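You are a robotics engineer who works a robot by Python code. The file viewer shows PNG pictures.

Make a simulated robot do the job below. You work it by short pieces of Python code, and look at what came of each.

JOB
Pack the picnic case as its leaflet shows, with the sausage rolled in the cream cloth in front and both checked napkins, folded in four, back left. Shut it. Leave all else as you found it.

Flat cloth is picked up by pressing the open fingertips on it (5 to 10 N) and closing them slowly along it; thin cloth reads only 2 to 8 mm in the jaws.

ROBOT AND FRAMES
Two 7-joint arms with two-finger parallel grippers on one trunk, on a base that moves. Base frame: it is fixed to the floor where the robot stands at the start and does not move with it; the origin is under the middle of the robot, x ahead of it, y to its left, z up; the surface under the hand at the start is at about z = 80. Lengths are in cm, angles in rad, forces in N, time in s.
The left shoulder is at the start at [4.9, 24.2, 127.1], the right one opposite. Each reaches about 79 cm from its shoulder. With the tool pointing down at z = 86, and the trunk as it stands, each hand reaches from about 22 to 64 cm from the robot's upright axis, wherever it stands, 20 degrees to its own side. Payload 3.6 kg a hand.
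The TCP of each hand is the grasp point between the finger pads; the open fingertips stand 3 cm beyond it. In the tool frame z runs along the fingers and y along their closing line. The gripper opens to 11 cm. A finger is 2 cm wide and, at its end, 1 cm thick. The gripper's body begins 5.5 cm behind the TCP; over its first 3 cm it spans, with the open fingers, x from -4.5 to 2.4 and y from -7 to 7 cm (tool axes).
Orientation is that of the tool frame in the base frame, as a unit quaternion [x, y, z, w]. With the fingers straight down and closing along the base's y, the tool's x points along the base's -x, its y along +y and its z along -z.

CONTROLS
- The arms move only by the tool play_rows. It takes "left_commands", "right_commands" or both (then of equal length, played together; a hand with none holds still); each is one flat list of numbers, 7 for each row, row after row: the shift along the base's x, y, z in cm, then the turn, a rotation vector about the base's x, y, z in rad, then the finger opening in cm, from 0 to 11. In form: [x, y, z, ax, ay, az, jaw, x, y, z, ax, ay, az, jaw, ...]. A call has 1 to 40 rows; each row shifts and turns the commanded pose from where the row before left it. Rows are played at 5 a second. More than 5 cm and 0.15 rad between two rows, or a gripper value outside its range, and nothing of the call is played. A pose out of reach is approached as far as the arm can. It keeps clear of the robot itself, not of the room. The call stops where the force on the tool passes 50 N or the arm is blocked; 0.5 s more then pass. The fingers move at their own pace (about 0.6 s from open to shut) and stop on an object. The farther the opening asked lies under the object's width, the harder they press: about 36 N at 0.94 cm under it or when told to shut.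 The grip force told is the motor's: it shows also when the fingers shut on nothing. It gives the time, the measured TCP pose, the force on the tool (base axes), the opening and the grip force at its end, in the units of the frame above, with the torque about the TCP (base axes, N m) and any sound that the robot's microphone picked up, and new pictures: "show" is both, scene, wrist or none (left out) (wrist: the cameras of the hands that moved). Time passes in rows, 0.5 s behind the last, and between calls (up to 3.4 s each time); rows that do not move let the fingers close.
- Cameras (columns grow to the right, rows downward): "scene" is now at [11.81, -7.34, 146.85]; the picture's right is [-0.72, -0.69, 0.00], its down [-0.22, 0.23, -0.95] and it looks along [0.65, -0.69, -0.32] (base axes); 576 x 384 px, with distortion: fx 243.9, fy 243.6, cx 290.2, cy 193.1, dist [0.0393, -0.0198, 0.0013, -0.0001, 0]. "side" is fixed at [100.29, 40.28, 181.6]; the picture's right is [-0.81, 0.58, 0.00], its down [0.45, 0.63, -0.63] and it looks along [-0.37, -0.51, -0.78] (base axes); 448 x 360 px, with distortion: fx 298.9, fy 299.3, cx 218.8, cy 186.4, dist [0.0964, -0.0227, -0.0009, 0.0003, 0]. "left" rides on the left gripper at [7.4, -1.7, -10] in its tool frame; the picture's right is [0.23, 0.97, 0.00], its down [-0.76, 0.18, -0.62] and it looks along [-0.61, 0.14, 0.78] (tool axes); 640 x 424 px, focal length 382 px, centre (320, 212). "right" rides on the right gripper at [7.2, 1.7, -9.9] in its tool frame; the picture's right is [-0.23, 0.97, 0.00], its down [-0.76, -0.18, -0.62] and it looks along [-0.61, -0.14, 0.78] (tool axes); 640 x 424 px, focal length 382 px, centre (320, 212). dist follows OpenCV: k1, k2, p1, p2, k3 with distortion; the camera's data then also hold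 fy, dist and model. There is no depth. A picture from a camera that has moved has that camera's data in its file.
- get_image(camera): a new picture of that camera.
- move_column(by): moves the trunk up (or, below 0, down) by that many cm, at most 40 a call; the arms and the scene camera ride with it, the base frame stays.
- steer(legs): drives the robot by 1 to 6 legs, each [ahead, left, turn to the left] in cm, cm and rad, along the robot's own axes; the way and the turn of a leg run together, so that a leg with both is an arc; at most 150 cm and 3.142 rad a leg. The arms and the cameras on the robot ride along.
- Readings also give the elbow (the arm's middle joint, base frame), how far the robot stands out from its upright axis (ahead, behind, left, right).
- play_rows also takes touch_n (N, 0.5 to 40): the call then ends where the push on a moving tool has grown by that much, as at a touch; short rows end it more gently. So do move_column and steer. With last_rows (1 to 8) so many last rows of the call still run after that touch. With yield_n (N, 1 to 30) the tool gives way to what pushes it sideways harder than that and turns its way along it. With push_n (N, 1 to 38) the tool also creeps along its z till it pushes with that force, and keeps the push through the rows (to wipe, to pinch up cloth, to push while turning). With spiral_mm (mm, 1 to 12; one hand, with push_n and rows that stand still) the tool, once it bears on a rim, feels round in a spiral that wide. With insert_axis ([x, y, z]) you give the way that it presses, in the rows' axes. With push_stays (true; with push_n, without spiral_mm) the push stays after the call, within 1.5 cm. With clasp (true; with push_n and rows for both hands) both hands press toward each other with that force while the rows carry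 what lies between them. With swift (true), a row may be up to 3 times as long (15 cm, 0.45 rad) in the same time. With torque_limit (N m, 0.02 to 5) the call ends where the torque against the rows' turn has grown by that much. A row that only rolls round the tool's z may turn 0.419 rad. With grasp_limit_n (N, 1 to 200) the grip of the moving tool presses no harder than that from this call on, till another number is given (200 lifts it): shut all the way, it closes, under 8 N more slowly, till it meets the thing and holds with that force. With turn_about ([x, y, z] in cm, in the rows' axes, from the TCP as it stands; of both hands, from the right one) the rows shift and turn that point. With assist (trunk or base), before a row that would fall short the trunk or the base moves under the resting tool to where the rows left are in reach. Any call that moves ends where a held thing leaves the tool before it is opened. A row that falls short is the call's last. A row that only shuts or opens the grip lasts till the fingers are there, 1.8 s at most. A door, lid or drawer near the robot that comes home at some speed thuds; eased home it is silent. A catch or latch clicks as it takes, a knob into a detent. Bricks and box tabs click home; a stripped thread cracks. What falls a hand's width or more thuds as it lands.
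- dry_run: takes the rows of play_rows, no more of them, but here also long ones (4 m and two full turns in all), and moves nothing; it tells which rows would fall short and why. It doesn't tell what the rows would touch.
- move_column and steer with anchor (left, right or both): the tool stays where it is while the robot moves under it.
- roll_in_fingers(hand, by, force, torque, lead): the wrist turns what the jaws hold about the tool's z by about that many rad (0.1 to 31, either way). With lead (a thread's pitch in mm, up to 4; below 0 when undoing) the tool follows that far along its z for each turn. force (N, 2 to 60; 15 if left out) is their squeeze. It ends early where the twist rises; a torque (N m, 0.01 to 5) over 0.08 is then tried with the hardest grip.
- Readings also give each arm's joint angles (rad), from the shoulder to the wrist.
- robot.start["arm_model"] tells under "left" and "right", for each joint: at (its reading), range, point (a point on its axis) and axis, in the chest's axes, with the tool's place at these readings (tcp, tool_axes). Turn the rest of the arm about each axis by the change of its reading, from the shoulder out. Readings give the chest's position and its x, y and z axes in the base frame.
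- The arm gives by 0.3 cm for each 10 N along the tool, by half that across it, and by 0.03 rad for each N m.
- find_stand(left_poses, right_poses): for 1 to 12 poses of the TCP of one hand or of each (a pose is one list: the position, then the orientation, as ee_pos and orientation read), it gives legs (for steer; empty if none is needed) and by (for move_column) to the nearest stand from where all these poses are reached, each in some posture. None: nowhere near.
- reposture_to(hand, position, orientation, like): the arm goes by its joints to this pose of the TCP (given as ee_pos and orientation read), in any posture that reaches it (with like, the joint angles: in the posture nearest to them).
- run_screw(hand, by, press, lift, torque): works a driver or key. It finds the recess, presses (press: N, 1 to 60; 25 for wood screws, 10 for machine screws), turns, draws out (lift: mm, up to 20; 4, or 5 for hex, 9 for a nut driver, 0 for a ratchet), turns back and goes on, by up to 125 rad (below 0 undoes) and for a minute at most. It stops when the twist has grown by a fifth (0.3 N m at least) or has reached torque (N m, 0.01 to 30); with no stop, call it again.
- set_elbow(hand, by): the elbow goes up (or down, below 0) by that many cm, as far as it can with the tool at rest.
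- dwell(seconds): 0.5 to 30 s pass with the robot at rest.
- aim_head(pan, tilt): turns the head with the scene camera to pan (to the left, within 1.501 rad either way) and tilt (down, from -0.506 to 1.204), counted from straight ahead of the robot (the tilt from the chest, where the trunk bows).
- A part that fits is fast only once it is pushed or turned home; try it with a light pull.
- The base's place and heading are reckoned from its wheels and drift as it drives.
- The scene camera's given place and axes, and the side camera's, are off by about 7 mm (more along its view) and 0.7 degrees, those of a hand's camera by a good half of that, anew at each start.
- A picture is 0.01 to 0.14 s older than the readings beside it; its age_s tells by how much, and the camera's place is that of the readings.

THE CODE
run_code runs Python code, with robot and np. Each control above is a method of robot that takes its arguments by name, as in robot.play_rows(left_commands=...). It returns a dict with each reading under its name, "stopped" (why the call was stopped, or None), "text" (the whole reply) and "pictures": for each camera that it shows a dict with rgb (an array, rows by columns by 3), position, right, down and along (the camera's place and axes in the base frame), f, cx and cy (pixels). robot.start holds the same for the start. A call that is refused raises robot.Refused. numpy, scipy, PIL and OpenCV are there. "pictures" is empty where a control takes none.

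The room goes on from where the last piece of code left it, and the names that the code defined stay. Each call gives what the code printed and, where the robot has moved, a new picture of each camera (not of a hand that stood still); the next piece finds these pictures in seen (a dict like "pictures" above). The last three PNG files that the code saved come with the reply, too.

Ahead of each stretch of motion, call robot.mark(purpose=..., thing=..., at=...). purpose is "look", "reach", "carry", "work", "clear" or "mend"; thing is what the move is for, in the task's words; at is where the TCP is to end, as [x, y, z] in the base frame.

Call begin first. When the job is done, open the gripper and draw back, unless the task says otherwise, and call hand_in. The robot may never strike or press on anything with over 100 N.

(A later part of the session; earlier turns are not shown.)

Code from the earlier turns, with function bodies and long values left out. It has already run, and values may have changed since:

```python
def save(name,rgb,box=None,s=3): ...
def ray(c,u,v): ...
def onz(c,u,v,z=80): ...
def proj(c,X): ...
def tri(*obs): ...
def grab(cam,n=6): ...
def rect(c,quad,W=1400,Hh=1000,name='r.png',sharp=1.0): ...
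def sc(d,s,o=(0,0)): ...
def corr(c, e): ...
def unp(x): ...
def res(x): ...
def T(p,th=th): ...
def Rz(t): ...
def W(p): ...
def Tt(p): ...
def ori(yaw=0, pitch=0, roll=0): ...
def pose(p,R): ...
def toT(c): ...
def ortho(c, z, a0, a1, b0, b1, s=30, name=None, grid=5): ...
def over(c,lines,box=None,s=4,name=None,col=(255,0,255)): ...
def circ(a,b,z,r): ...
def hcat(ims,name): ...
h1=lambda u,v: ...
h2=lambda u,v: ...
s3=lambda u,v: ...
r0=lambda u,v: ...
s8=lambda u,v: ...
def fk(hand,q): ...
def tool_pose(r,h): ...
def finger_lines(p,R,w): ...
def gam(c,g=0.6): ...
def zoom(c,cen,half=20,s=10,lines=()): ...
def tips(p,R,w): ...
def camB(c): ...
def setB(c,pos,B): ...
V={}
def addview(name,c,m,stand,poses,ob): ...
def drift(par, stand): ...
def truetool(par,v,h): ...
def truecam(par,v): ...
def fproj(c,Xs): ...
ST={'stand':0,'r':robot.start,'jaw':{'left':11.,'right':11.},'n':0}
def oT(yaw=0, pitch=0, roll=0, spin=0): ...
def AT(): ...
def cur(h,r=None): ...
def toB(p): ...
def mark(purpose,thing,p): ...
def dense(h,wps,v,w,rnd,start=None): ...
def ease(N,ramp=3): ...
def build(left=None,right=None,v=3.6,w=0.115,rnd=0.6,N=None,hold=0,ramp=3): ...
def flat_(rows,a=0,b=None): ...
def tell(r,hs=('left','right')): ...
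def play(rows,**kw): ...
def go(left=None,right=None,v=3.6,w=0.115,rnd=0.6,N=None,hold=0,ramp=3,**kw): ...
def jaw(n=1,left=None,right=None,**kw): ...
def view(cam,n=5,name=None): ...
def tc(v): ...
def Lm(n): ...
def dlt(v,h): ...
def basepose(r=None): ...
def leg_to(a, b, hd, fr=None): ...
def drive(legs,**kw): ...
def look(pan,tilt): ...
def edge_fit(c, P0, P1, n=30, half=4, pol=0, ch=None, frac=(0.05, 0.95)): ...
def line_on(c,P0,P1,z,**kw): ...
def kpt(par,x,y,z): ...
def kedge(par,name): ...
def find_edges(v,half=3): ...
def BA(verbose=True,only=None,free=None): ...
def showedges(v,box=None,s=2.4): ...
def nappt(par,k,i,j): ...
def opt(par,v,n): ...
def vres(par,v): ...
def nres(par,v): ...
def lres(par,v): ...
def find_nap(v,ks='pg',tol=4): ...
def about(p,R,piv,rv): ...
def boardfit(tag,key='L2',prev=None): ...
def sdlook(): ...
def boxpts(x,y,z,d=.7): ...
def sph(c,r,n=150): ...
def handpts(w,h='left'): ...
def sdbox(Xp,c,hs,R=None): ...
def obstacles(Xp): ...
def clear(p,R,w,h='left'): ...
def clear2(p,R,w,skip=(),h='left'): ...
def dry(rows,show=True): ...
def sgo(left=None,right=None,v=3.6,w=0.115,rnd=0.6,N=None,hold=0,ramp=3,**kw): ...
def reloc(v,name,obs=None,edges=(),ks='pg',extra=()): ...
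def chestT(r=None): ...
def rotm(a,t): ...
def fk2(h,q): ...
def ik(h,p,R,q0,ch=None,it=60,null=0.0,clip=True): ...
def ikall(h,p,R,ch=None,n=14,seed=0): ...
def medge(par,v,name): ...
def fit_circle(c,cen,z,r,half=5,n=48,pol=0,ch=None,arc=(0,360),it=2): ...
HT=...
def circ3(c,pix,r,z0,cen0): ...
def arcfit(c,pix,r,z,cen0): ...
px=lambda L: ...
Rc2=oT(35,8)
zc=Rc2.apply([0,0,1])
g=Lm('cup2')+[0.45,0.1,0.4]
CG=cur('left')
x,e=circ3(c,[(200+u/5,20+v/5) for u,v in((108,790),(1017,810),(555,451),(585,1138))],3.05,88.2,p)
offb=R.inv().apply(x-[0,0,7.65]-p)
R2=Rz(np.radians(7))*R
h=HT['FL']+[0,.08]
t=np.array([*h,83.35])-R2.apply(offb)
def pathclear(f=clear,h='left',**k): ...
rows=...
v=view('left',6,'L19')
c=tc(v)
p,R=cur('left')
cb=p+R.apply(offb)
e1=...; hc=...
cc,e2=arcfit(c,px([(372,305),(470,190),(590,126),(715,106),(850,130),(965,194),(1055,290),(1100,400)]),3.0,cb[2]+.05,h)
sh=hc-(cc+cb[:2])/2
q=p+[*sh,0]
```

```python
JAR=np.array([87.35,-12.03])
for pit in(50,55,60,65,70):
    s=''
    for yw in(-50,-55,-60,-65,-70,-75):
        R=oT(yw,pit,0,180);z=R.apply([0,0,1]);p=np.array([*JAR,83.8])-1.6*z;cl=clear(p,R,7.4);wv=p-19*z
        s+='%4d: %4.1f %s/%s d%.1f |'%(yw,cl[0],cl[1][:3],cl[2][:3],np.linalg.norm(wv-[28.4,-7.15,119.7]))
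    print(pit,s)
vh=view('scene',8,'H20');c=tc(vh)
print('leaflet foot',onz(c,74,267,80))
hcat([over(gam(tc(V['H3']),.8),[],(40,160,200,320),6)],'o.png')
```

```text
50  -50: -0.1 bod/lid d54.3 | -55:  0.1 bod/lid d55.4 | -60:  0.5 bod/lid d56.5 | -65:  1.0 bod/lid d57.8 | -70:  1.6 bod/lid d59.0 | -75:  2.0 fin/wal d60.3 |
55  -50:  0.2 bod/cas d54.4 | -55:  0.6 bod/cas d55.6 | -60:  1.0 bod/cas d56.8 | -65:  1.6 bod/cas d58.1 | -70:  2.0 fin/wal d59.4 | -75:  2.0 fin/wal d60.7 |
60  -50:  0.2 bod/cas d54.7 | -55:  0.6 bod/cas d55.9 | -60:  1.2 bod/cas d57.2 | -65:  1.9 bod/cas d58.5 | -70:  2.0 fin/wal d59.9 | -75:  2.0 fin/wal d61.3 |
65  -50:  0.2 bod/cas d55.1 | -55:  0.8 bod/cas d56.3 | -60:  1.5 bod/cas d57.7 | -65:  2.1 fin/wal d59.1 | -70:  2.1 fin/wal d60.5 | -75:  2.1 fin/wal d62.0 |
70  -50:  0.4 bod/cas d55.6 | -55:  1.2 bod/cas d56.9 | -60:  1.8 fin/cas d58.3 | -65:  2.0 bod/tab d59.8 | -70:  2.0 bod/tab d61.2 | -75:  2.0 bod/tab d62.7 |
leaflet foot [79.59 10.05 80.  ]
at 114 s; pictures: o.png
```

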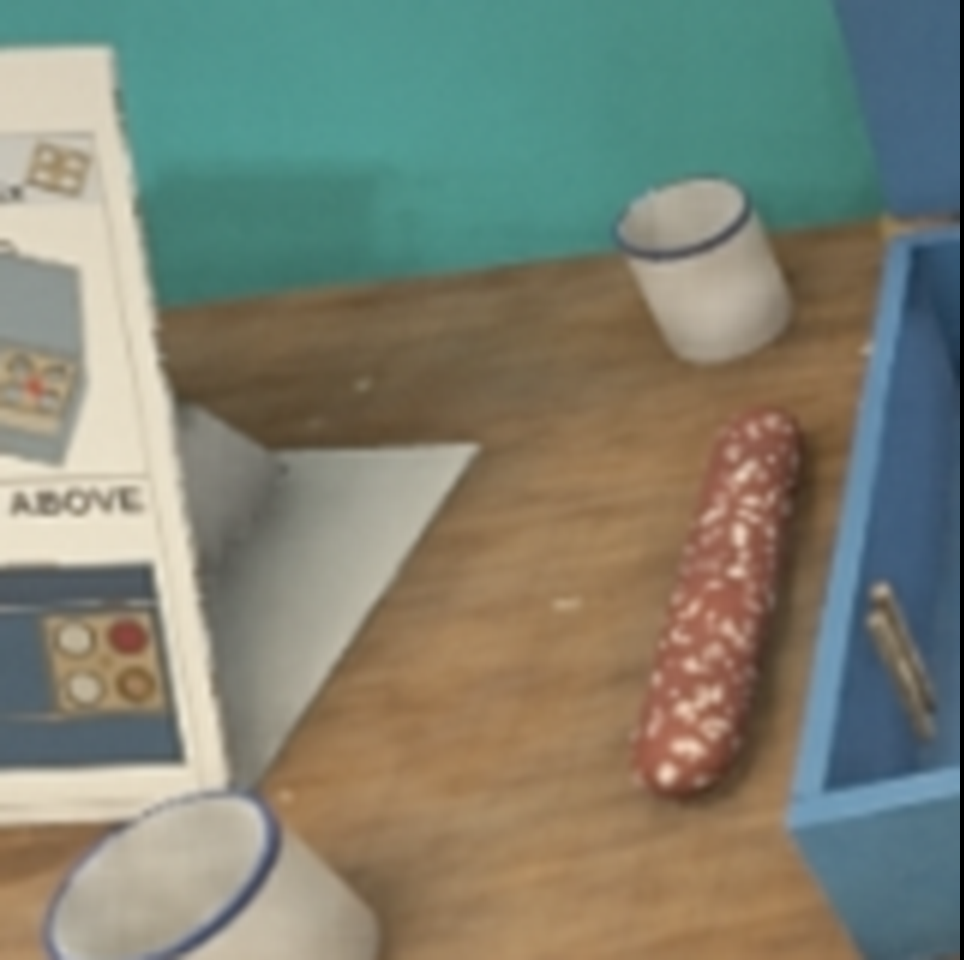

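```python
DT=np.array([.22,.18,.55])
def armcheck(h='left',dt=np.zeros(3),verbose=True,extra=None):
    P_,Q_,J_=ST['path'][h];q=np.array(ST['r'][h+'_joint angles']);cp,cR=chestT();out=[]
    for p,R,j in zip(P_,Q_,J_):
        q,err,el=ik(h,p,R,q,it=16,null=.08);pts=fk2(h,q)[2]@cR.T+cp
        seg=np.vstack([np.linspace(pts[5],pts[4],14),np.linspace(pts[3],pts[1],10)])-dt
        o=obstacles(seg);rad=np.r_[np.linspace(4.3,5.5,14),np.full(10,6.)];k=min(o,key=lambda n:(o[n]-rad).min())
        cl=clear(p-dt,R,j,h);out.append((cl,(o[k]-rad).min(),k,err))
        if verbose: print(p.round(1),cl,'arm %.1f %s'%((o[k]-rad).min(),k),'err %.2f'%err,q.round(1),el.round(0))
    return out
p,R=cur('left');ST['jaw']['left']=6.8
Rj=oT(-65,55,0,180);zj=Rj.apply([0,0,1]);gj=np.array([*JAR,83.8])-1.6*zj+DT
wps=[(p+[-.3,-.3,6.5],R,6.8),((65,-28,101),oT(70,4),7),((70,-6,101),oT(-45,15,0,180),7.4),((81,-1.5,96),oT(-30,45,0,180),7.6),((86,-4.5,92.5),oT(-42,55,0,180),7.6),(gj+[-.2,2.2,6],oT(-62,55,0,180),7.6)]
rows=build(left=wps,rnd=.9,hold=2);armcheck(dt=DT);dry(rows)
```

```text
[ 64.4 -38.1  89.3] (1.1, 'fin', 'div') arm 14.1 div err 0.00 [ 1.3  0.9 -1.4  1.5 -2.5  1.8 -1.4] [ 59. -11. 113.]
[ 64.4 -38.1  90.2] (1.1, 'fin', 'div') arm 15.0 div err 0.00 [ 1.4  0.9 -1.5  1.5 -2.4  1.8 -1.4] [ 59. -12. 114.]
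[ 64.3 -38.1  92.3] (1.4, 'fin', 'div') arm 16.3 lid err 0.00 [ 1.5  0.9 -1.6  1.5 -2.4  1.8 -1.4] [ 60. -11. 116.]
[ 64.3 -37.5  94.9] (2.3, 'fin', 'div') arm 16.6 lid err 0.00 [ 1.6  1.  -1.6  1.6 -2.3  1.8 -1.4] [ 60. -11. 118.]
[ 64.4 -35.8  96.9] (3.9, 'fin', 'div') arm 16.7 lid err 0.00 [ 1.7  1.  -1.7  1.6 -2.3  1.9 -1.3] [ 60.  -9. 119.]
[ 64.5 -33.5  98.2] (5.2, 'fin', 'div') arm 16.8 lid err 0.00 [ 1.7  1.1 -1.7  1.7 -2.2  1.9 -1.2] [ 60.  -6. 120.]
[ 64.8 -31.1  99.4] (6.5, 'fin', 'div') arm 16.9 lid err 0.00 [ 1.8  1.2 -1.7  1.7 -2.2  1.9 -1.1] [ 60.  -4. 120.]
[ 65.  -28.7 100.4] (7.4, 'fin', 'div') arm 16.8 lid err 0.00 [ 1.8  1.3 -1.7  1.8 -2.2  1.9 -1.1] [ 60.  -1. 121.]
[ 65.4 -26.4 100.9] (8.0, 'fin', 'div') arm 16.5 lid err 0.00 [ 1.8  1.3 -1.7  1.8 -2.2  1.9 -1. ] [ 59.   1. 121.]
[ 65.9 -24.2 101. ] (8.2, 'fin', 'div') arm 16.1 lid err 0.00 [ 1.8  1.4 -1.6  1.9 -2.2  1.9 -0.9] [ 58.   4. 120.]
[ 66.3 -22.1 101. ] (8.3, 'fin', 'div') arm 15.8 lid err 0.00 [ 1.7  1.5 -1.6  1.9 -2.2  1.9 -0.8] [ 57.   6. 120.]
[ 66.8 -19.9 101. ] (8.4, 'fin', 'div') arm 15.5 lid err 0.00 [ 1.7  1.6 -1.6  1.9 -2.2  1.8 -0.8] [ 56.   8. 120.]
[ 67.3 -17.7 101. ] (7.7, 'fin', 'case') arm 15.2 lid err 0.00 [ 1.7  1.7 -1.5  2.  -2.2  1.8 -0.7] [ 55.  10. 120.]
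[ 67.8 -15.6 101. ] (6.9, 'fin', 'case') arm 15.1 lid err 0.00 [ 1.6  1.7 -1.5  2.  -2.1  1.7 -0.6] [ 53.  12. 120.]
[ 68.3 -13.4 101. ] (6.7, 'fin', 'case') arm 14.9 lid err 0.00 [ 1.6  1.8 -1.5  2.  -2.1  1.6 -0.5] [ 52.  14. 121.]
[ 68.8 -11.2 101. ] (6.5, 'fin', 'case') arm 15.1 lid err 0.00 [ 1.5  1.9 -1.5  2.  -2.1  1.6 -0.4] [ 50.  16. 121.]
[ 69.3  -9.1 101. ] (6.5, 'fin', 'case') arm 15.6 lid err 0.00 [ 1.5  2.  -1.5  2.  -2.   1.5 -0.4] [ 49.  17. 122.]
[ 70.1  -7.1 100.8] (6.5, 'fin', 'case') arm 15.9 leaf err 0.00 [ 1.5  2.  -1.5  2.  -2.   1.4 -0.3] [ 48.  18. 122.]
[ 71.5  -5.6 100.3] (6.4, 'fin', 'case') arm 14.5 leaf err 0.00 [ 1.5  2.1 -1.5  2.  -1.9  1.3 -0.2] [ 47.  19. 122.]
[73.5 -4.6 99.4] (6.0, 'fin', 'case') arm 12.5 leaf err 0.00 [ 1.5  2.1 -1.6  1.9 -1.9  1.1 -0.2] [ 46.  19. 122.]
[75.7 -3.7 98.4] (5.6, 'fin', 'case') arm 10.2 leaf err 0.00 [ 1.5  2.1 -1.7  1.9 -1.9  0.9 -0.1] [ 46.  19. 122.]
[77.8 -2.8 97.4] (4.5, 'body', 'leaf') arm 7.8 leaf err 0.00 [ 1.6  2.1 -1.7  1.8 -1.9  0.7  0. ] [ 46.  19. 121.]
[80.  -2.3 96.4] (3.8, 'body', 'leaf') arm 5.6 leaf err 0.00 [ 1.6  2.  -1.8  1.7 -1.9  0.6  0.1] [ 46.  19. 121.]
[82.2 -2.5 95.1] (2.6, 'wrist', 'leaf') arm 3.5 leaf err 0.00 [ 1.6  2.  -1.9  1.6 -1.7  0.4 -0. ] [ 48.  18. 120.]
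[84.1 -3.5 93.8] (1.0, 'wrist', 'leaf') arm 1.7 leaf err 0.00 [ 1.8  1.9 -2.1  1.5 -1.3  0.3 -0.5] [ 49.  17. 118.]
[85.6 -4.8 92.7] (0.4, 'wrist', 'leaf') arm 0.4 leaf err 0.00 [ 2.1  1.9 -2.3  1.4 -1.   0.4 -1. ] [ 50.  16. 115.]
[86.3 -6.1 92. ] (0.6, 'wrist', 'leaf') arm -0.3 leaf err 0.01 [ 2.3  1.9 -2.5  1.3 -0.8  0.5 -1.3] [ 51.  14. 114.]
[86.6 -7.3 91.6] (1.4, 'wrist', 'leaf') arm -0.5 leaf err 2.82 [ 2.4  1.8 -2.6  1.1 -0.7  0.6 -1.5] [ 52.  13. 114.]
[86.7 -8.1 91.4] (1.7, 'fin', 'lid') arm 0.1 leaf err 3.70 [ 2.1  1.7 -2.6  1.1 -0.2  0.7 -1.9] [ 55.  10. 117.]
[86.8 -8.5 91.3] (1.6, 'fin', 'lid') arm -0.0 leaf err 0.01 [ 1.8  1.6 -2.4  1.   0.   0.8 -2. ] [ 56.   9. 118.]
dry(31): every row is in reach
at 114 s; pictures: scene, side
```

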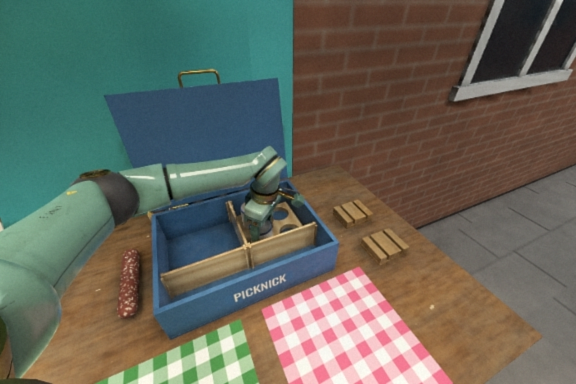

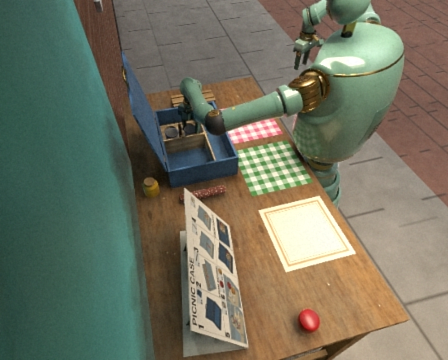

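```python
FJ=lambda y,pt:oT(y,pt,0,180)
wps=[(p+[-.3,-.3,6.5],R,6.8),((67,-26,101),oT(70,4),7),((74,-6,101),FJ(-80,3),7.4),(np.array([82.5,-3.2,97])+DT,FJ(-68,10),7.6),(np.array([85,-6.3,90])+DT,FJ(-64,29),7.6)]
rows=build(left=wps,rnd=.9,hold=2);o=armcheck(dt=DT);dry(rows)
rr=robot.dry_run(**flat_(rows));print({k:v for k,v in rr.items() if k not in('pictures',)})
rows2=build(left=wps+[(gj,Rj,7.6)],rnd=.5);o=armcheck(dt=DT,verbose=False);print([(a[0],round(a[1],1)) for a in o[-8:]]);dry(rows2)
```

```text
[ 64.4 -38.1  89.3] (1.1, 'fin', 'div') arm 14.1 div err 0.00 [ 1.3  0.9 -1.4  1.5 -2.5  1.8 -1.4] [ 59. -11. 113.]
[ 64.4 -38.1  90.2] (1.2, 'fin', 'div') arm 15.0 div err 0.00 [ 1.4  0.9 -1.5  1.5 -2.4  1.8 -1.4] [ 59. -12. 114.]
[ 64.3 -38.   92.2] (1.3, 'fin', 'div') arm 16.3 lid err 0.00 [ 1.5  0.9 -1.6  1.5 -2.4  1.8 -1.4] [ 60. -11. 116.]
[ 64.4 -37.3  94.9] (2.2, 'fin', 'div') arm 16.5 lid err 0.00 [ 1.6  1.  -1.6  1.6 -2.3  1.8 -1.4] [ 60. -11. 118.]
[ 64.9 -35.3  96.9] (3.8, 'fin', 'div') arm 16.6 lid err 0.00 [ 1.7  1.  -1.7  1.6 -2.3  1.9 -1.3] [ 60.  -8. 119.]
[ 65.5 -32.6  98.2] (5.2, 'fin', 'div') arm 16.5 lid err 0.00 [ 1.7  1.1 -1.7  1.7 -2.2  1.9 -1.3] [ 60.  -6. 120.]
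[ 66.2 -29.7  99.4] (6.4, 'fin', 'div') arm 15.7 lid err 0.00 [ 1.8  1.2 -1.7  1.7 -2.2  1.9 -1.2] [ 60.  -3. 120.]
[ 66.9 -26.7 100.4] (7.9, 'fin', 'div') arm 14.9 lid err 0.00 [ 1.8  1.3 -1.7  1.8 -2.2  1.9 -1.2] [ 59.   0. 121.]
[ 67.9 -23.5 100.9] (8.0, 'fin', 'lid') arm 13.9 lid err 0.00 [ 1.8  1.4 -1.7  1.8 -2.2  1.9 -1.1] [ 58.   3. 120.]
[ 69.  -20.2 101. ] (6.9, 'fin', 'lid') arm 12.7 lid err 0.00 [ 1.8  1.5 -1.6  1.8 -2.2  1.9 -1.1] [ 57.   6. 120.]
[ 70.2 -16.8 101. ] (5.8, 'fin', 'lid') arm 11.5 lid err 0.00 [ 1.7  1.6 -1.6  1.8 -2.2  1.9 -1.1] [ 56.   8. 120.]
[ 71.4 -13.3 101. ] (4.6, 'fin', 'lid') arm 10.3 lid err 0.00 [ 1.7  1.7 -1.6  1.8 -2.2  1.9 -1.1] [ 55.  11. 120.]
[ 72.7 -10.  100.9] (3.5, 'fin', 'lid') arm 9.2 lid err 0.00 [ 1.6  1.7 -1.5  1.7 -2.1  1.8 -1.1] [ 53.  12. 120.]
[ 74.4  -7.2 100.6] (4.1, 'cam', 'lid') arm 8.7 lid err 0.00 [ 1.6  1.8 -1.5  1.6 -2.1  1.8 -1.1] [ 53.  13. 121.]
[76.9 -5.3 99.8] (1.0, 'cam', 'lid') arm 8.1 lid err 0.00 [ 1.5  1.8 -1.5  1.5 -2.   1.7 -1.1] [ 53.  13. 121.]
[79.8 -4.2 98.6] (-0.5, 'cam', 'lid') arm 7.7 lid err 0.00 [ 1.5  1.7 -1.5  1.4 -1.9  1.6 -1.1] [ 54.  12. 121.]
[82.1 -3.8 96.9] (0.8, 'cam', 'lid') arm 7.7 leaf err 0.00 [ 1.5  1.7 -1.6  1.2 -1.8  1.5 -1.2] [ 54.  11. 120.]
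[83.6 -4.3 94.8] (2.1, 'cam', 'lid') arm 5.8 leaf err 0.00 [ 1.5  1.7 -1.6  1.2 -1.6  1.3 -1.2] [ 55.  10. 120.]
[84.5 -5.2 92.6] (2.9, 'fin', 'lid') arm 4.1 leaf err 0.00 [ 1.4  1.6 -1.7  1.1 -1.3  1.1 -1.2] [ 55.  10. 119.]
[85.  -5.8 91.2] (2.6, 'fin', 'lid') arm 3.1 leaf err 0.00 [ 1.3  1.6 -1.7  1.1 -1.1  1.  -1.2] [ 55.   9. 119.]
[85.2 -6.1 90.6] (2.4, 'fin', 'lid') arm 2.7 leaf err 0.00 [ 1.3  1.6 -1.7  1.1 -1.   0.9 -1.3] [ 56.   9. 119.]
dry(22): every row is in reach
{'stopped': None, 'text': 'every row is in reach', 'every row is in reach': ''}
[((2.2, 'cam', 'lid'), np.float64(5.9)), ((2.9, 'fin', 'lid'), np.float64(4.1)), ((2.3, 'fin', 'lid'), np.float64(2.6)), ((2.1, 'fin', 'lid'), np.float64(1.8)), ((2.1, 'fin', 'lid'), np.float64(1.6)), ((1.8, 'body', 'lid'), np.float64(1.7)), ((1.5, 'body', 'lid'), np.float64(1.9)), ((1.6, 'body', 'case'), np.float64(2.0))]
dry(24): every row is in reach
at 114 s; pictures: scene, side
```

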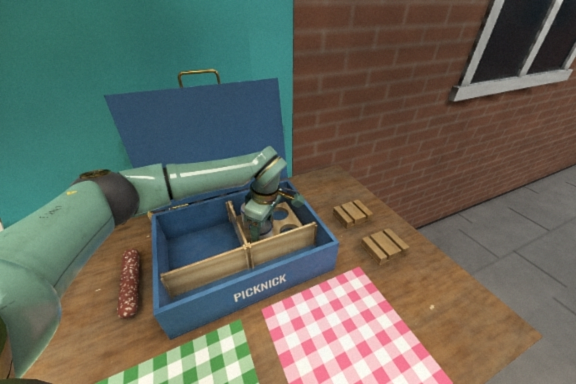

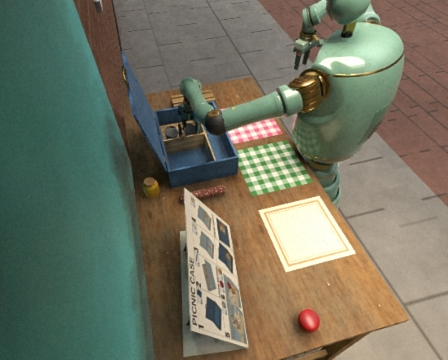

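```python
p,R=cur('left')
wps=[(p+[-.3,-.3,6.5],R,6.8),((67,-26,101),oT(70,4),7),((73,-2,101),FJ(-78,3),7.4),(np.array([81,-0.3,98])+DT,FJ(-68,8),7.6),(np.array([84.3,-3.8,93.5])+DT,FJ(-66,18),7.6)]
rows=build(left=wps,rnd=.8,hold=2);o=armcheck(dt=DT,verbose=False);print([(a[0][0],round(float(a[1]),1)) for a in o]);assert dry(rows)
assert min(a[0][0] for a in o[5:])>1.8
mark("clear","far cup",p+[0,0,7])
r=jaw(left=6.8)
mark("reach","jar",gj)
r=sgo(left=wps,rnd=.8)
v=view('left',6,'L21');c=tc(v)
over(gam(c,.7),[circ(*(JAR+DT[:2]),87.85,2.25),circ(*(JAR+DT[:2]),85.6,3.05),circ(*(JAR+DT[:2]),80.55,3.05)],(0,0,640,330),2.4,'o.png')
```

```text
[(1.1, 14.1), (1.1, 15.0), (1.4, 16.3), (2.3, 16.6), (3.8, 16.6), (5.1, 16.5), (6.3, 15.8), (7.6, 15.1), (8.4, 14.3), (7.6, 13.4), (6.8, 12.5), (6.0, 11.6), (5.2, 10.9), (5.7, 10.9), (5.3, 11.4), (3.5, 11.4), (2.4, 9.5), (2.8, 7.8), (3.1, 6.3), (3.3, 5.4), (3.4, 5.1)]
dry(22): every row is in reach
left p [ 64.43 -38.    89.21] z [ 0.11  0.09 -0.99] yaw 41.88 w 6.77 gf 0.0 F [ 0.2  -0.25  0.2 ] M [0.05 0.04 0.01] q [ 1.26  0.9  -1.29  1.48 -2.56  1.9  -1.48] elb [ 58.73 -11.22 111.49]
t 114.8 chest [0.97, -20.62, 120.27] stopped: None ['left_mean force: [0.19, -0.29, -0.16]', 'right_mean force: [0.01, -0.04, 0.04]', "left joints allow a turn about the tool's z of: [1.745, -4.538]"]
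dry(20): every row is in reach
left p [84.57 -3.61 94.13] z [ 0.13 -0.28 -0.95] yaw 114.05 w 7.63 gf 0.1 F [ 0.29 -0.21  0.2 ] M [ 0.06  0.03 -0.01] q [ 1.29  1.64 -1.5   1.07 -1.48  1.26 -1.21] elb [ 55.3    9.59 119.8 ]
t 119.4 chest [0.98, -20.6, 120.21] stopped: None ["left joints allow a turn about the tool's z of: [1.745, -4.189]"]
at 119 s; pictures: scene, left, side, o.png
```

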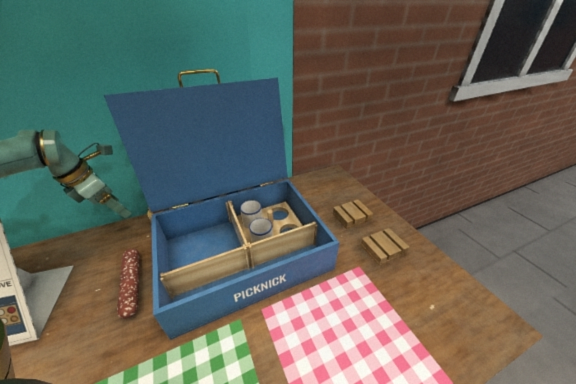

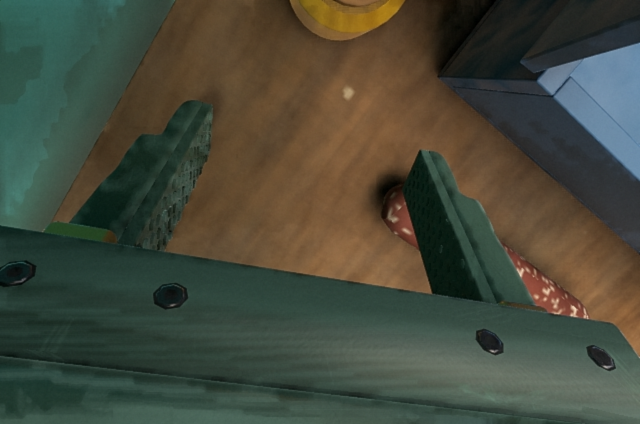

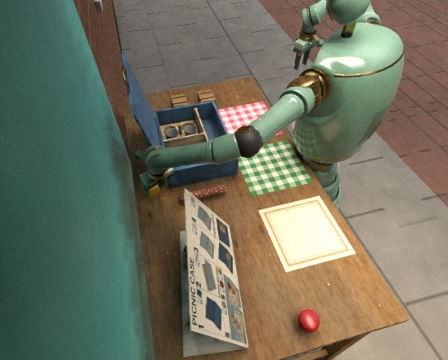

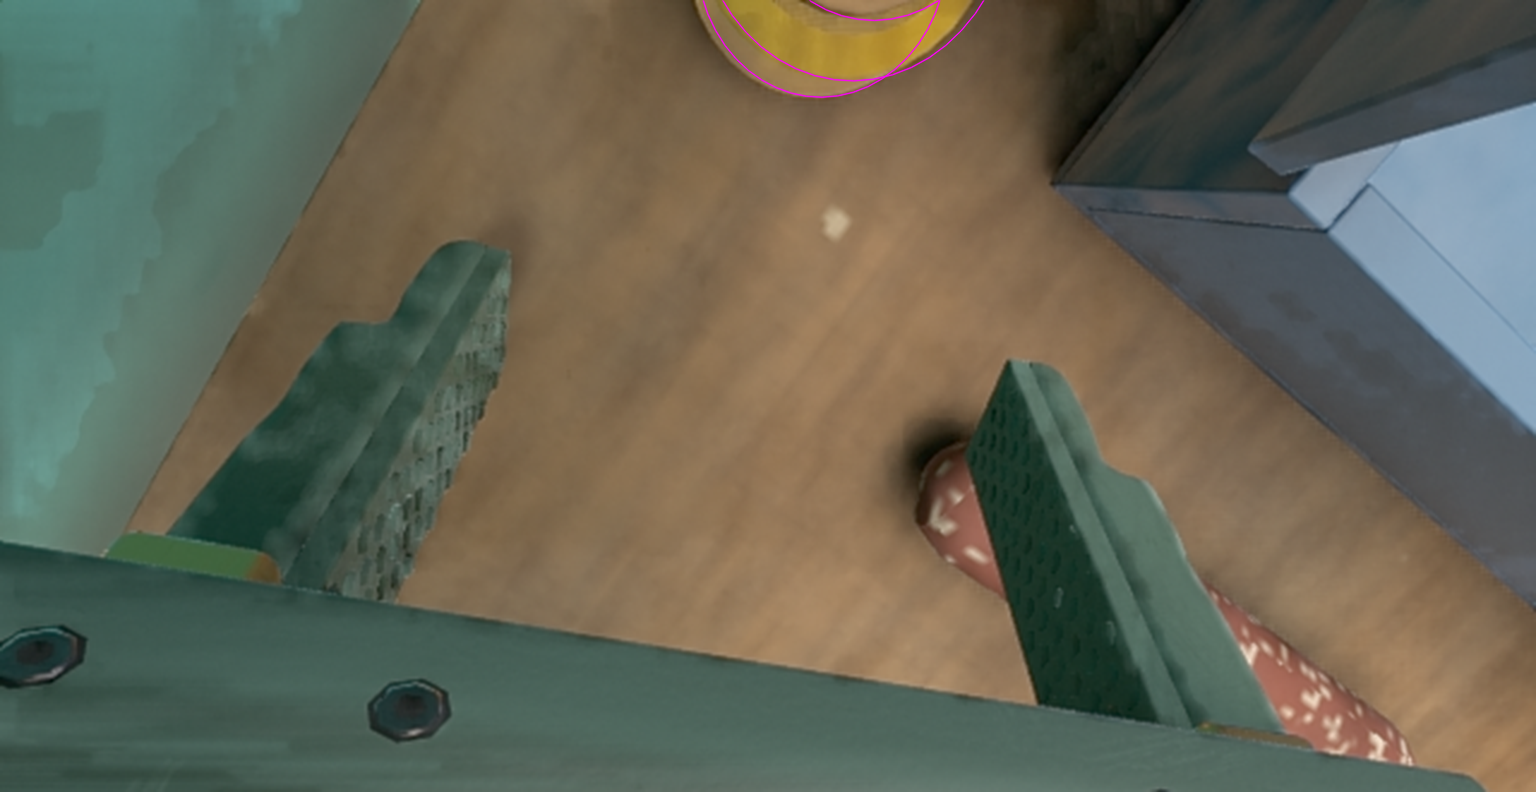

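```python
c=tc(V['L21'])
print('case corner',onz(c,1053/2.4,184/2.4,80.5),onz(c,1290/2.4,192/2.4,91.2),'lid',onz(c,1250/2.4,148/2.4,91.1),'wall',onz(c,420/2.4,0,80.5),onz(c,130/2.4,530/2.4,80.5))
jc,e=arcfit(c,[(u/2.4,v/2.4) for u,v in((696,0),(720,48),(760,82),(815,99),(865,88))],3.05,80.6,JAR);print(jc,e)
print(arcfit(c,[(u/2.4,v/2.4) for u,v in((715,0),(760,52),(845,77),(920,55),(972,0))],3.05,85.6,JAR))
def swivel(h,q,p,R,dz):
    q=np.array(q,float);cp,cR=chestT();z0=ik(h,p,R,q,it=5)[2][2]
    for k in range(200):
        t,M,pts,ax=fk2(h,q);J=np.vstack([np.cross(ax,t-pts).T/25,ax.T]);n=np.linalg.svd(J)[2][-1]
        if k==0:
            el1=(cR@fk2(h,q+.01*n)[2][3]+cp)[2];n*=np.sign((el1-(cR@pts[3]+cp)[2])*dz)
        else: n*=np.sign(n@n0)
        n0=n;q,err,el=ik(h,p,R,q+.04*n,it=5)
        if (el[2]-z0)/dz>=1: break
    return q,el
p,R=cur('left');q_now=np.array(ST['r']['left_joint angles'])
SD=np.array([80.3,0.8]);Rs=FJ(-12,55)
def jarpose(xy,z,R): return np.array([*xy,z])-1.6*R.apply([0,0,1])+DT
win=[(np.array([85.3,-7,89])+DT,FJ(-64,33),7.6),(gj,Rj,7.6)]
wout=[(jarpose((86.8,-10.5),85,FJ(-63,53)),FJ(-63,53),6.1),(jarpose((84.5,-4),86.5,FJ(-45,45)),FJ(-45,45),6.1),(jarpose(SD+[.3,-.3],86,FJ(-16,52)),FJ(-16,52),6.1),(jarpose(SD,83.8,Rs),Rs,6.1)]
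import copy
keep=ST['r']
for dz in(0,-13):
    q,el=swivel('left',q_now,p,R,dz) if dz else (q_now,0);print('elbow',el,q)
    ST['r']=dict(keep);ST['r']['left_joint angles']=list(q)
    rows=build(left=win+wout,rnd=.1);armcheck(dt=DT)
ST['r']=keep
```

```text
case corner [ 79.47 -11.48  80.5 ] [ 79.66 -11.48  91.2 ] lid [ 80.62 -11.57  91.1 ] wall [94.74 -5.32 80.5 ] [94.62 11.25 80.5 ]
[ 87.66 -11.74] [ 0.02  0.01 -0.04  0.01  0.02]
(array([ 87.76, -11.78]), array([-0.02,  0.02, -0.01,  0.01, -0.01]))
elbow 0 [ 1.29  1.64 -1.5   1.07 -1.48  1.26 -1.21]
[84.6 -3.6 94.1] (3.5, 'cam', 'lid') arm 5.1 leaf err 0.00 [ 1.3  1.6 -1.5  1.1 -1.5  1.3 -1.2] [ 55.  10. 120.]
[84.7 -4.  93.6] (3.5, 'cam', 'lid') arm 4.7 leaf err 0.00 [ 1.2  1.6 -1.5  1.1 -1.4  1.2 -1.2] [ 55.  10. 120.]
[84.9 -4.8 92.4] (3.4, 'fin', 'lid') arm 3.8 leaf err 0.00 [ 1.2  1.6 -1.5  1.1 -1.3  1.1 -1.2] [ 55.   9. 120.]
[85.3 -6.1 90.6] (2.5, 'fin', 'lid') arm 2.6 leaf err 0.00 [ 1.2  1.6 -1.6  1.1 -1.   0.9 -1.3] [ 56.   9. 119.]
[85.7 -7.4 88.9] (2.1, 'fin', 'lid') arm 1.8 leaf err 0.00 [ 1.1  1.6 -1.6  1.  -0.7  0.8 -1.5] [ 56.   8. 118.]
[86.2 -8.5 87.7] (2.1, 'fin', 'lid') arm 1.6 leaf err 0.00 [ 1.   1.5 -1.6  1.  -0.4  0.8 -1.7] [ 56.   7. 117.]
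[86.6 -9.6 86.4] (1.8, 'body', 'lid') arm 1.7 leaf err 0.00 [ 0.9  1.5 -1.6  0.9 -0.1  0.8 -2. ] [ 57.   6. 115.]
[ 86.9 -10.3  85.5] (1.7, 'body', 'lid') arm 1.7 leaf err 0.00 [ 0.8  1.4 -1.5  0.8  0.1  0.9 -2.2] [ 57.   5. 113.]
[86.  -8.1 86.8] (3.0, 'fin', 'case') arm 0.6 leaf err 0.00 [ 0.7  1.5 -1.5  1.   0.2  0.7 -2.1] [ 56.   8. 117.]
[85.1 -6.  87.4] (1.8, 'wrist', 'leaf') arm 0.2 leaf err 0.00 [ 0.7  1.6 -1.5  1.2  0.3  0.5 -2. ] [ 55.   9. 119.]
[84.3 -4.  87.9] (0.4, 'wrist', 'leaf') arm 0.1 leaf err 0.00 [ 0.7  1.7 -1.5  1.3  0.4  0.4 -2. ] [ 55.  11. 121.]
[83.4 -2.5 88.1] (-0.0, 'wrist', 'leaf') arm 0.4 leaf err 0.00 [ 0.8  1.8 -1.6  1.4  0.6  0.3 -2.1] [ 54.  12. 122.]
[82.5 -1.7 88. ] (0.4, 'wrist', 'leaf') arm 1.1 leaf err 0.01 [ 1.2  1.8 -2.   1.5  1.   0.1 -2.4] [ 52.  14. 121.]
[81.5 -0.8 87.8] (1.2, 'wrist', 'leaf') arm 2.0 leaf err 0.00 [ 1.8  2.  -2.3  1.6  0.9 -0.2 -2.4] [ 48.  17. 117.]
[80.6  0.1 87.7] (2.2, 'wrist', 'leaf') arm 3.2 leaf err 0.00 [ 2.   2.1 -2.4  1.6  0.7 -0.4 -2.2] [ 45.  19. 114.]
[79.7  0.9 87.5] (3.4, 'wrist', 'leaf') arm 4.3 leaf err 0.00 [ 2.1  2.2 -2.4  1.7  0.6 -0.5 -2. ] [ 43.  19. 111.]
[79.4  1.2 86.1] (3.0, 'fin', 'table') arm 4.7 leaf err 0.00 [ 2.2  2.2 -2.5  1.7  0.4 -0.5 -1.9] [ 42.  19. 109.]
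[79.2  1.3 85.3] (2.2, 'fin', 'table') arm 4.8 leaf err 0.00 [ 2.3  2.3 -2.5  1.7  0.3 -0.5 -1.8] [ 42.  19. 108.]
elbow [ 54.67  10.09 115.66] [ 2.68  1.74 -2.57  1.07 -1.86  1.47 -1.23]
[84.6 -3.6 94.1] (3.5, 'cam', 'lid') arm 4.4 leaf err 0.01 [ 2.4  1.7 -2.4  1.1 -1.7  1.4 -1.2] [ 55.  10. 117.]
[84.7 -4.  93.6] (3.5, 'cam', 'lid') arm 4.2 leaf err 0.00 [ 2.1  1.7 -2.2  1.1 -1.6  1.3 -1.2] [ 55.  10. 118.]
[84.9 -4.8 92.4] (3.4, 'fin', 'lid') arm 3.5 leaf err 0.00 [ 2.   1.6 -2.2  1.1 -1.4  1.1 -1.2] [ 55.  10. 118.]
[85.3 -6.1 90.6] (2.5, 'fin', 'lid') arm 2.4 leaf err 0.00 [ 1.8  1.6 -2.1  1.1 -1.1  0.9 -1.3] [ 56.   9. 118.]
[85.7 -7.4 88.9] (2.1, 'fin', 'lid') arm 1.9 leaf err 0.00 [ 1.6  1.6 -2.1  1.  -0.7  0.8 -1.5] [ 56.   8. 118.]
[86.2 -8.5 87.7] (2.1, 'fin', 'lid') arm 1.7 leaf err 0.00 [ 1.4  1.5 -2.   1.  -0.3  0.8 -1.8] [ 57.   7. 117.]
[86.6 -9.6 86.4] (1.8, 'body', 'lid') arm 1.9 leaf err 0.00 [ 1.2  1.4 -1.9  0.9  0.1  0.8 -2.1] [ 57.   6. 116.]
[ 86.9 -10.3  85.5] (1.7, 'body', 'lid') arm 2.0 leaf err 0.00 [ 1.   1.4 -1.8  0.8  0.2  0.9 -2.2] [ 57.   5. 114.]
[86.  -8.1 86.8] (3.0, 'fin', 'case') arm 0.7 leaf err 0.00 [ 1.   1.5 -1.8  1.   0.2  0.7 -2.1] [ 56.   8. 117.]
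[85.1 -6.  87.4] (1.8, 'wrist', 'leaf') arm 0.2 leaf err 0.00 [ 1.   1.6 -1.7  1.2  0.2  0.5 -2. ] [ 55.  10. 119.]
[84.3 -4.  87.9] (0.4, 'wrist', 'leaf') arm 0.0 leaf err 0.00 [ 0.9  1.7 -1.7  1.3  0.2  0.4 -1.9] [ 54.  11. 121.]
[83.4 -2.5 88.1] (-0.0, 'wrist', 'leaf') arm 0.3 leaf err 0.00 [ 1.   1.8 -1.7  1.4  0.4  0.3 -1.9] [ 53.  12. 122.]
[82.5 -1.7 88. ] (0.4, 'wrist', 'leaf') arm 1.1 leaf err 0.00 [ 1.4  1.8 -2.   1.5  0.7  0.1 -2.1] [ 51.  15. 121.]
[81.5 -0.8 87.8] (1.2, 'wrist', 'leaf') arm 2.0 leaf err 0.00 [ 1.7  1.9 -2.3  1.6  0.6 -0.1 -2.1] [ 49.  17. 118.]
[80.6  0.1 87.7] (2.2, 'wrist', 'leaf') arm 3.2 leaf err 0.00 [ 1.9  2.  -2.3  1.6  0.5 -0.3 -2. ] [ 46.  19. 115.]
[79.7  0.9 87.5] (3.4, 'wrist', 'leaf') arm 4.3 leaf err 0.00 [ 2.   2.1 -2.4  1.7  0.4 -0.4 -1.8] [ 44.  19. 113.]
[79.4  1.2 86.1] (3.0, 'fin', 'table') arm 4.7 leaf err 0.00 [ 2.1  2.2 -2.5  1.7  0.3 -0.5 -1.7] [ 43.  19. 111.]
[79.2  1.3 85.3] (2.2, 'fin', 'table') arm 4.8 leaf err 0.00 [ 2.2  2.2 -2.5  1.7  0.2 -0.5 -1.6] [ 43.  19. 110.]
at 119 s; pictures: none, as the robot has not moved
```

```python
DT=np.array([.45,.38,.55]);JT=np.array([87.7,-11.76])
def jarpose(xy,z,R): return np.array([*xy,z+.55])-2.0*R.apply([0,0,1])
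Rj=FJ(-67,53);gj=jarpose(JT,83.75,Rj);print(gj)
SD=np.array([79.3,3.0]);Rs=FJ(5,53)
win=[(np.array([85.8,-6.7,89.6]),FJ(-66,33),7.6),(gj,Rj,7.6)]
wout=[(np.array([85.9,-7.3,89.4]),FJ(-66,36),6.1),(np.array([84,-2.3,91.5]),FJ(-55,20),6.1),(np.array([79,1,91.5]),FJ(0,22),6.1),(jarpose(SD,85.5,Rs),Rs,6.1),(jarpose(SD,83.75,Rs),Rs,6.1)]
Rv=FJ(5,4);wpiv=[(np.array([*SD,83.75+.55+1.0])-2*FJ(5,30).apply([0,0,1]),FJ(5,30),7.6),(np.array([*SD,84.4])-2*Rv.apply([0,0,1]),Rv,7.6)]
rows=build(left=win+wout+wpiv,rnd=.1);o=armcheck(dt=DT);dry(rows)
```

```text
[ 87.08 -10.29  85.5 ]
[84.6 -3.6 94.1] (3.2, 'cam', 'lid') arm 5.3 leaf err 0.00 [ 1.3  1.6 -1.5  1.1 -1.5  1.3 -1.2] [ 55.  10. 120.]
[84.7 -4.  93.6] (3.2, 'cam', 'lid') arm 4.8 leaf err 0.00 [ 1.2  1.6 -1.5  1.1 -1.4  1.2 -1.2] [ 55.   9. 120.]
[85.  -4.8 92.4] (3.2, 'fin', 'lid') arm 3.9 leaf err 0.00 [ 1.2  1.6 -1.5  1.  -1.3  1.1 -1.3] [ 56.   9. 119.]
[85.6 -6.1 90.5] (2.4, 'fin', 'lid') arm 2.6 leaf err 0.00 [ 1.1  1.6 -1.6  1.  -1.   1.  -1.4] [ 56.   9. 119.]
[86.  -7.3 88.9] (2.2, 'fin', 'lid') arm 1.9 leaf err 0.00 [ 1.1  1.5 -1.6  1.  -0.7  0.9 -1.6] [ 56.   8. 118.]
[86.5 -8.5 87.5] (2.2, 'fin', 'case') arm 1.7 leaf err 0.00 [ 1.   1.5 -1.6  0.9 -0.3  0.8 -1.8] [ 57.   7. 116.]
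[86.9 -9.7 86.1] (1.9, 'body', 'lid') arm 1.8 leaf err 0.00 [ 0.9  1.4 -1.5  0.8 -0.1  0.9 -2. ] [ 57.   5. 114.]
[86.8 -9.7 86.3] (1.9, 'body', 'lid') arm 1.8 leaf err 0.00 [ 0.8  1.4 -1.5  0.8 -0.1  0.9 -2. ] [ 57.   6. 114.]
[86.4 -8.5 87.8] (2.3, 'fin', 'lid') arm 1.7 leaf err 0.00 [ 0.9  1.5 -1.5  0.9 -0.4  0.8 -1.8] [ 57.   7. 117.]
[85.9 -7.3 89.3] (2.5, 'fin', 'lid') arm 2.0 leaf err 0.00 [ 1.   1.6 -1.5  1.  -0.7  0.9 -1.5] [ 56.   8. 118.]
[85.3 -5.6 90.1] (3.2, 'fin', 'lid') arm 2.2 leaf err 0.00 [ 1.   1.6 -1.5  1.1 -0.9  0.9 -1.3] [ 56.   9. 119.]
[84.6 -3.9 90.8] (3.9, 'wrist', 'leaf') arm 2.8 leaf err 0.00 [ 1.   1.7 -1.4  1.1 -1.1  0.9 -1.1] [ 55.  10. 120.]
[84.  -2.3 91.5] (4.1, 'wrist', 'leaf') arm 3.3 leaf err 0.00 [ 1.   1.7 -1.4  1.2 -1.3  1.  -1. ] [ 55.  10. 121.]
[83.4 -1.9 91.5] (3.9, 'wrist', 'leaf') arm 3.5 leaf err 0.00 [ 0.9  1.7 -1.4  1.2 -1.3  0.9 -0.8] [ 54.  11. 122.]
[82.8 -1.5 91.5] (3.7, 'wrist', 'leaf') arm 3.8 leaf err 0.00 [ 0.9  1.8 -1.4  1.3 -1.3  0.8 -0.6] [ 54.  12. 123.]
[82.2 -1.1 91.5] (3.8, 'wrist', 'leaf') arm 4.1 leaf err 0.00 [ 0.8  1.8 -1.3  1.4 -1.4  0.8 -0.4] [ 53.  12. 124.]
[81.6 -0.7 91.5] (4.0, 'wrist', 'leaf') arm 4.6 leaf err 0.00 [ 0.8  1.8 -1.3  1.4 -1.4  0.7 -0.1] [ 53.  12. 125.]
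[80.9 -0.3 91.5] (4.4, 'wrist', 'leaf') arm 5.1 leaf err 0.00 [ 0.7  1.9 -1.3  1.5 -1.5  0.7  0.1] [ 53.  12. 125.]
[80.3  0.1 91.5] (4.7, 'body', 'leaf') arm 5.7 leaf err 0.00 [ 0.7  1.9 -1.3  1.6 -1.6  0.6  0.3] [ 53.  12. 126.]
[79.7  0.5 91.5] (4.5, 'body', 'leaf') arm 6.3 leaf err 0.00 [ 0.6  1.9 -1.3  1.6 -1.7  0.6  0.5] [ 53.  12. 127.]
[79.1  0.9 91.5] (4.7, 'body', 'leaf') arm 6.9 leaf err 0.00 [ 0.6  1.9 -1.2  1.6 -1.8  0.6  0.8] [ 53.  12. 128.]
[78.8  1.3 90.8] (4.6, 'body', 'leaf') arm 7.4 leaf err 0.00 [ 0.6  1.9 -1.3  1.7 -2.1  0.6  1.1] [ 52.  12. 128.]
[78.5  1.7 89.9] (4.4, 'body', 'leaf') arm 7.9 leaf err 0.00 [ 0.7  1.9 -1.4  1.8 -2.5  0.6  1.5] [ 52.  13. 127.]
[78.2  2.1 89. ] (4.2, 'body', 'leaf') arm 8.3 leaf err 0.20 [ 0.8  1.9 -1.6  1.8 -2.9  0.7  1.8] [ 52.  14. 125.]
[78.   2.5 88.1] (4.1, 'body', 'leaf') arm 9.1 leaf err 9.75 [ 1.1  1.9 -1.8  1.9 -2.9  0.8  1.9] [ 51.  15. 123.]
[77.7  2.9 87. ] (3.9, 'fin', 'table') arm 9.6 case err 19.38 [ 1.   1.8 -1.8  1.9 -2.9  1.   2. ] [ 52.  14. 123.]
[77.8  2.9 85.8] (2.5, 'fin', 'table') arm 9.4 leaf err 15.74 [ 1.   1.8 -1.8  1.9 -2.9  0.9  2.1] [ 52.  13. 122.]
[78.   2.9 86.2] (2.8, 'fin', 'table') arm 7.7 leaf err 5.35 [ 1.1  1.8 -1.9  1.8 -2.9  0.8  1.8] [ 51.  15. 122.]
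[78.2  2.9 86.6] (3.1, 'fin', 'table') arm 6.9 leaf err 0.01 [ 1.1  1.9 -1.8  1.7 -2.7  0.7  1.6] [ 51.  14. 123.]
[78.3  2.9 87. ] (3.4, 'fin', 'table') arm 6.2 leaf err 0.00 [ 1.   1.9 -1.6  1.7 -2.3  0.6  1.3] [ 52.  14. 124.]
[78.5  2.9 86.9] (3.2, 'fin', 'table') arm 5.2 leaf err 0.00 [ 0.9  1.8 -1.5  1.6 -2.   0.7  1. ] [ 53.  13. 124.]
[78.8  3.  86.7] (3.0, 'fin', 'table') arm 4.2 leaf err 0.00 [ 0.8  1.8 -1.5  1.5 -1.7  0.8  0.7] [ 53.  12. 123.]
[79.   3.  86.5] (2.9, 'fin', 'table') arm 3.3 leaf err 0.00 [ 0.8  1.7 -1.4  1.4 -1.6  0.9  0.4] [ 54.  11. 122.]
[79.1  3.  86.4] (2.8, 'fin', 'table') arm 2.8 leaf err 0.00 [ 0.8  1.7 -1.4  1.3 -1.5  1.   0.3] [ 55.  11. 122.]
[79.2  3.  86.4] (2.8, 'fin', 'table') arm 2.6 leaf err 0.00 [ 0.8  1.7 -1.4  1.2 -1.5  1.   0.3] [ 55.  10. 121.]
dry(34): every row is in reach
at 119 s; pictures: scene, side
```

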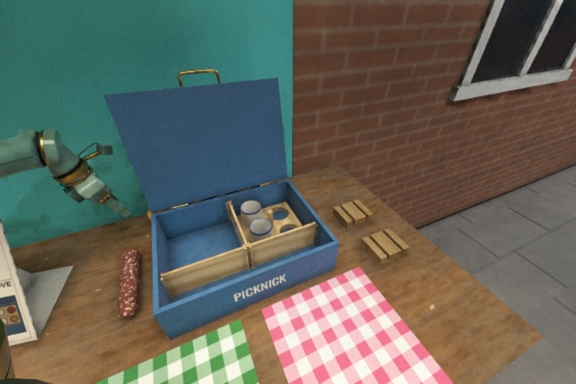

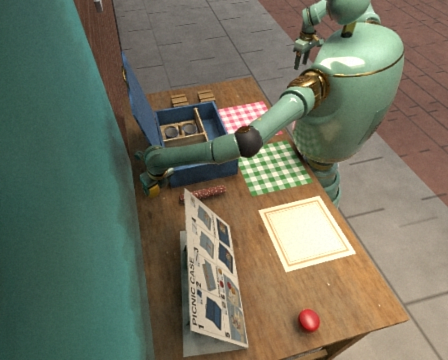

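```python
r=sgo(left=win,v=.5,w=.04,rnd=2.5,ramp=2,touch_n=5)
v=view('left',6,'L22');c=tc(v)
over(gam(c,.7),[circ(*JT,87.85,2.25),circ(*JT,85.6,3.05),circ(*JT,80.55,3.05)],(0,0,640,330),2.4,'o.png')
```

```text
dry(24): every row is in reach
left p [ 87.04 -10.3   85.49] z [ 0.31 -0.74 -0.6 ] yaw 113.11 w 7.63 gf 0.0 F [ 0.22 -0.02  0.4 ] M [ 0.13  0.02 -0.03] q [ 0.88  1.37 -1.61  0.73  0.05  0.95 -2.17] elb [ 57.08   4.48 113.2 ]
t 124.8 chest [0.98, -20.61, 120.21] stopped: None ["left joints allow a turn about the tool's z of: [0.873, -5.236]"]
at 125 s; pictures: scene, left, side, o.png
```

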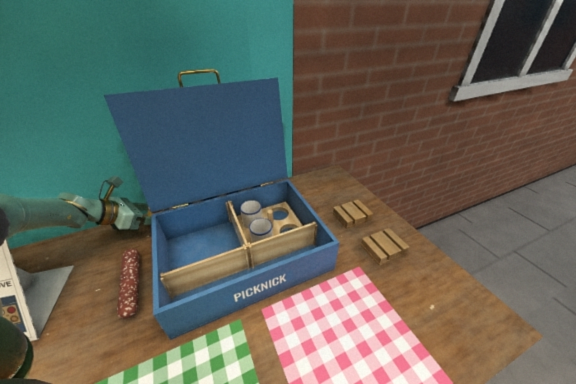

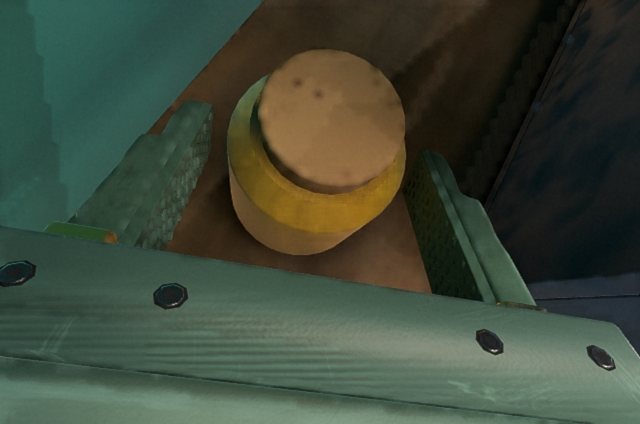

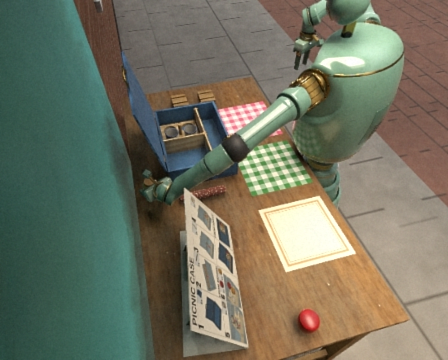

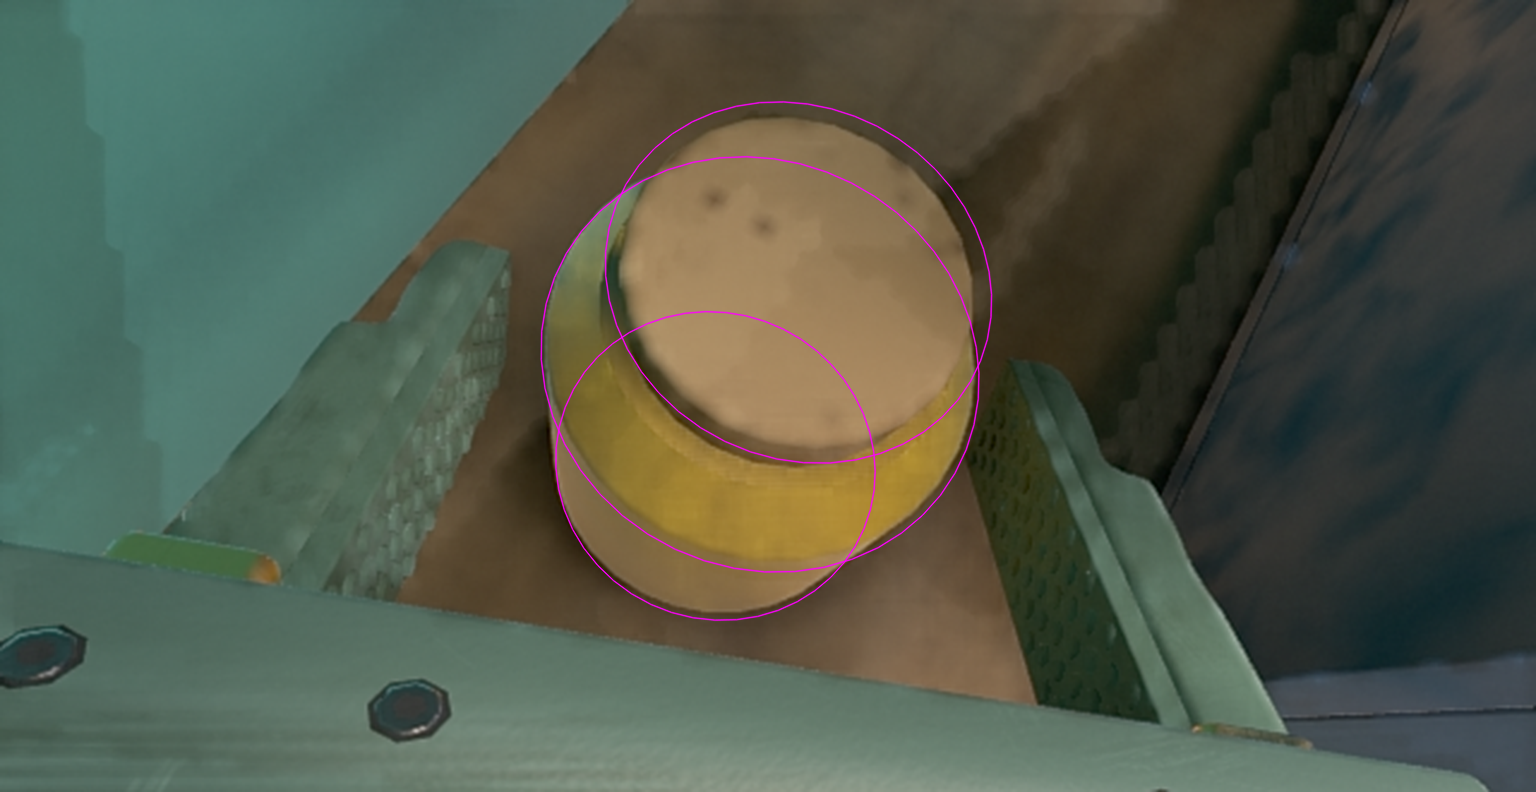

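```python
r=jaw(left=0,grasp_limit_n=25)
p,R=cur('left');JG=(p,R)
offj=R.inv().apply(np.array([*JT,80.55])-p)
Rs=Rz(np.radians(70))*R;ps=np.array([*SD,80.55])-Rs.apply(offj);print(ps)
wout=[(np.array([85.9,-7.3,89.6]),FJ(-66,36),0),(np.array([84,-2.3,92.3]),FJ(-55,20),0),(np.array([79,1.3,92.5]),FJ(-2,22),0),(ps+[0,0,2.6],Rs,0),(ps+[0,0,1.0],Rs,0)]
mark("carry","jar",ps)
r=sgo(left=wout,v=2.2,w=.085,rnd=.7,hold=2)
```

```text
left p [ 87.06 -10.32  85.45] z [ 0.31 -0.74 -0.6 ] yaw 113.18 w 6.08 gf 19.6 F [-0.22  0.02  0.2 ] M [ 0.15  0.03 -0.05] q [ 0.88  1.37 -1.61  0.73  0.05  0.95 -2.16] elb [ 57.11   4.38 113.12]
t 125.5 chest [0.99, -20.61, 120.21] stopped: None ['left_mean force: [0.23, -0.21, 0.14]', 'right_mean force: [-0.21, 0.09, 0.04]', "left joints allow a turn about the tool's z of: [0.873, -5.236]"]
[77.72  2.89 85.45]
dry(30): every row is in reach
left p [77.68  2.82 86.51] z [ 0.8   0.04 -0.6 ] yaw -177.15 w 6.08 gf 21.0 F [ 0.39 -0.18 -2.6 ] M [0.07 0.09 0.03] q [-0.33  1.9  -0.89  1.83  0.06 -0.98  0.06] elb [ 56.86   5.37 126.21]
t 133.5 chest [1.01, -20.62, 120.21] stopped: None ['left_mean force: [0.17, -0.31, -2.55]', 'right_mean force: [0.14, 0.26, 0.09]', "left joints allow a turn about the tool's z of: [3.84, -3.316]"]
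at 134 s; pictures: scene, left, side
```

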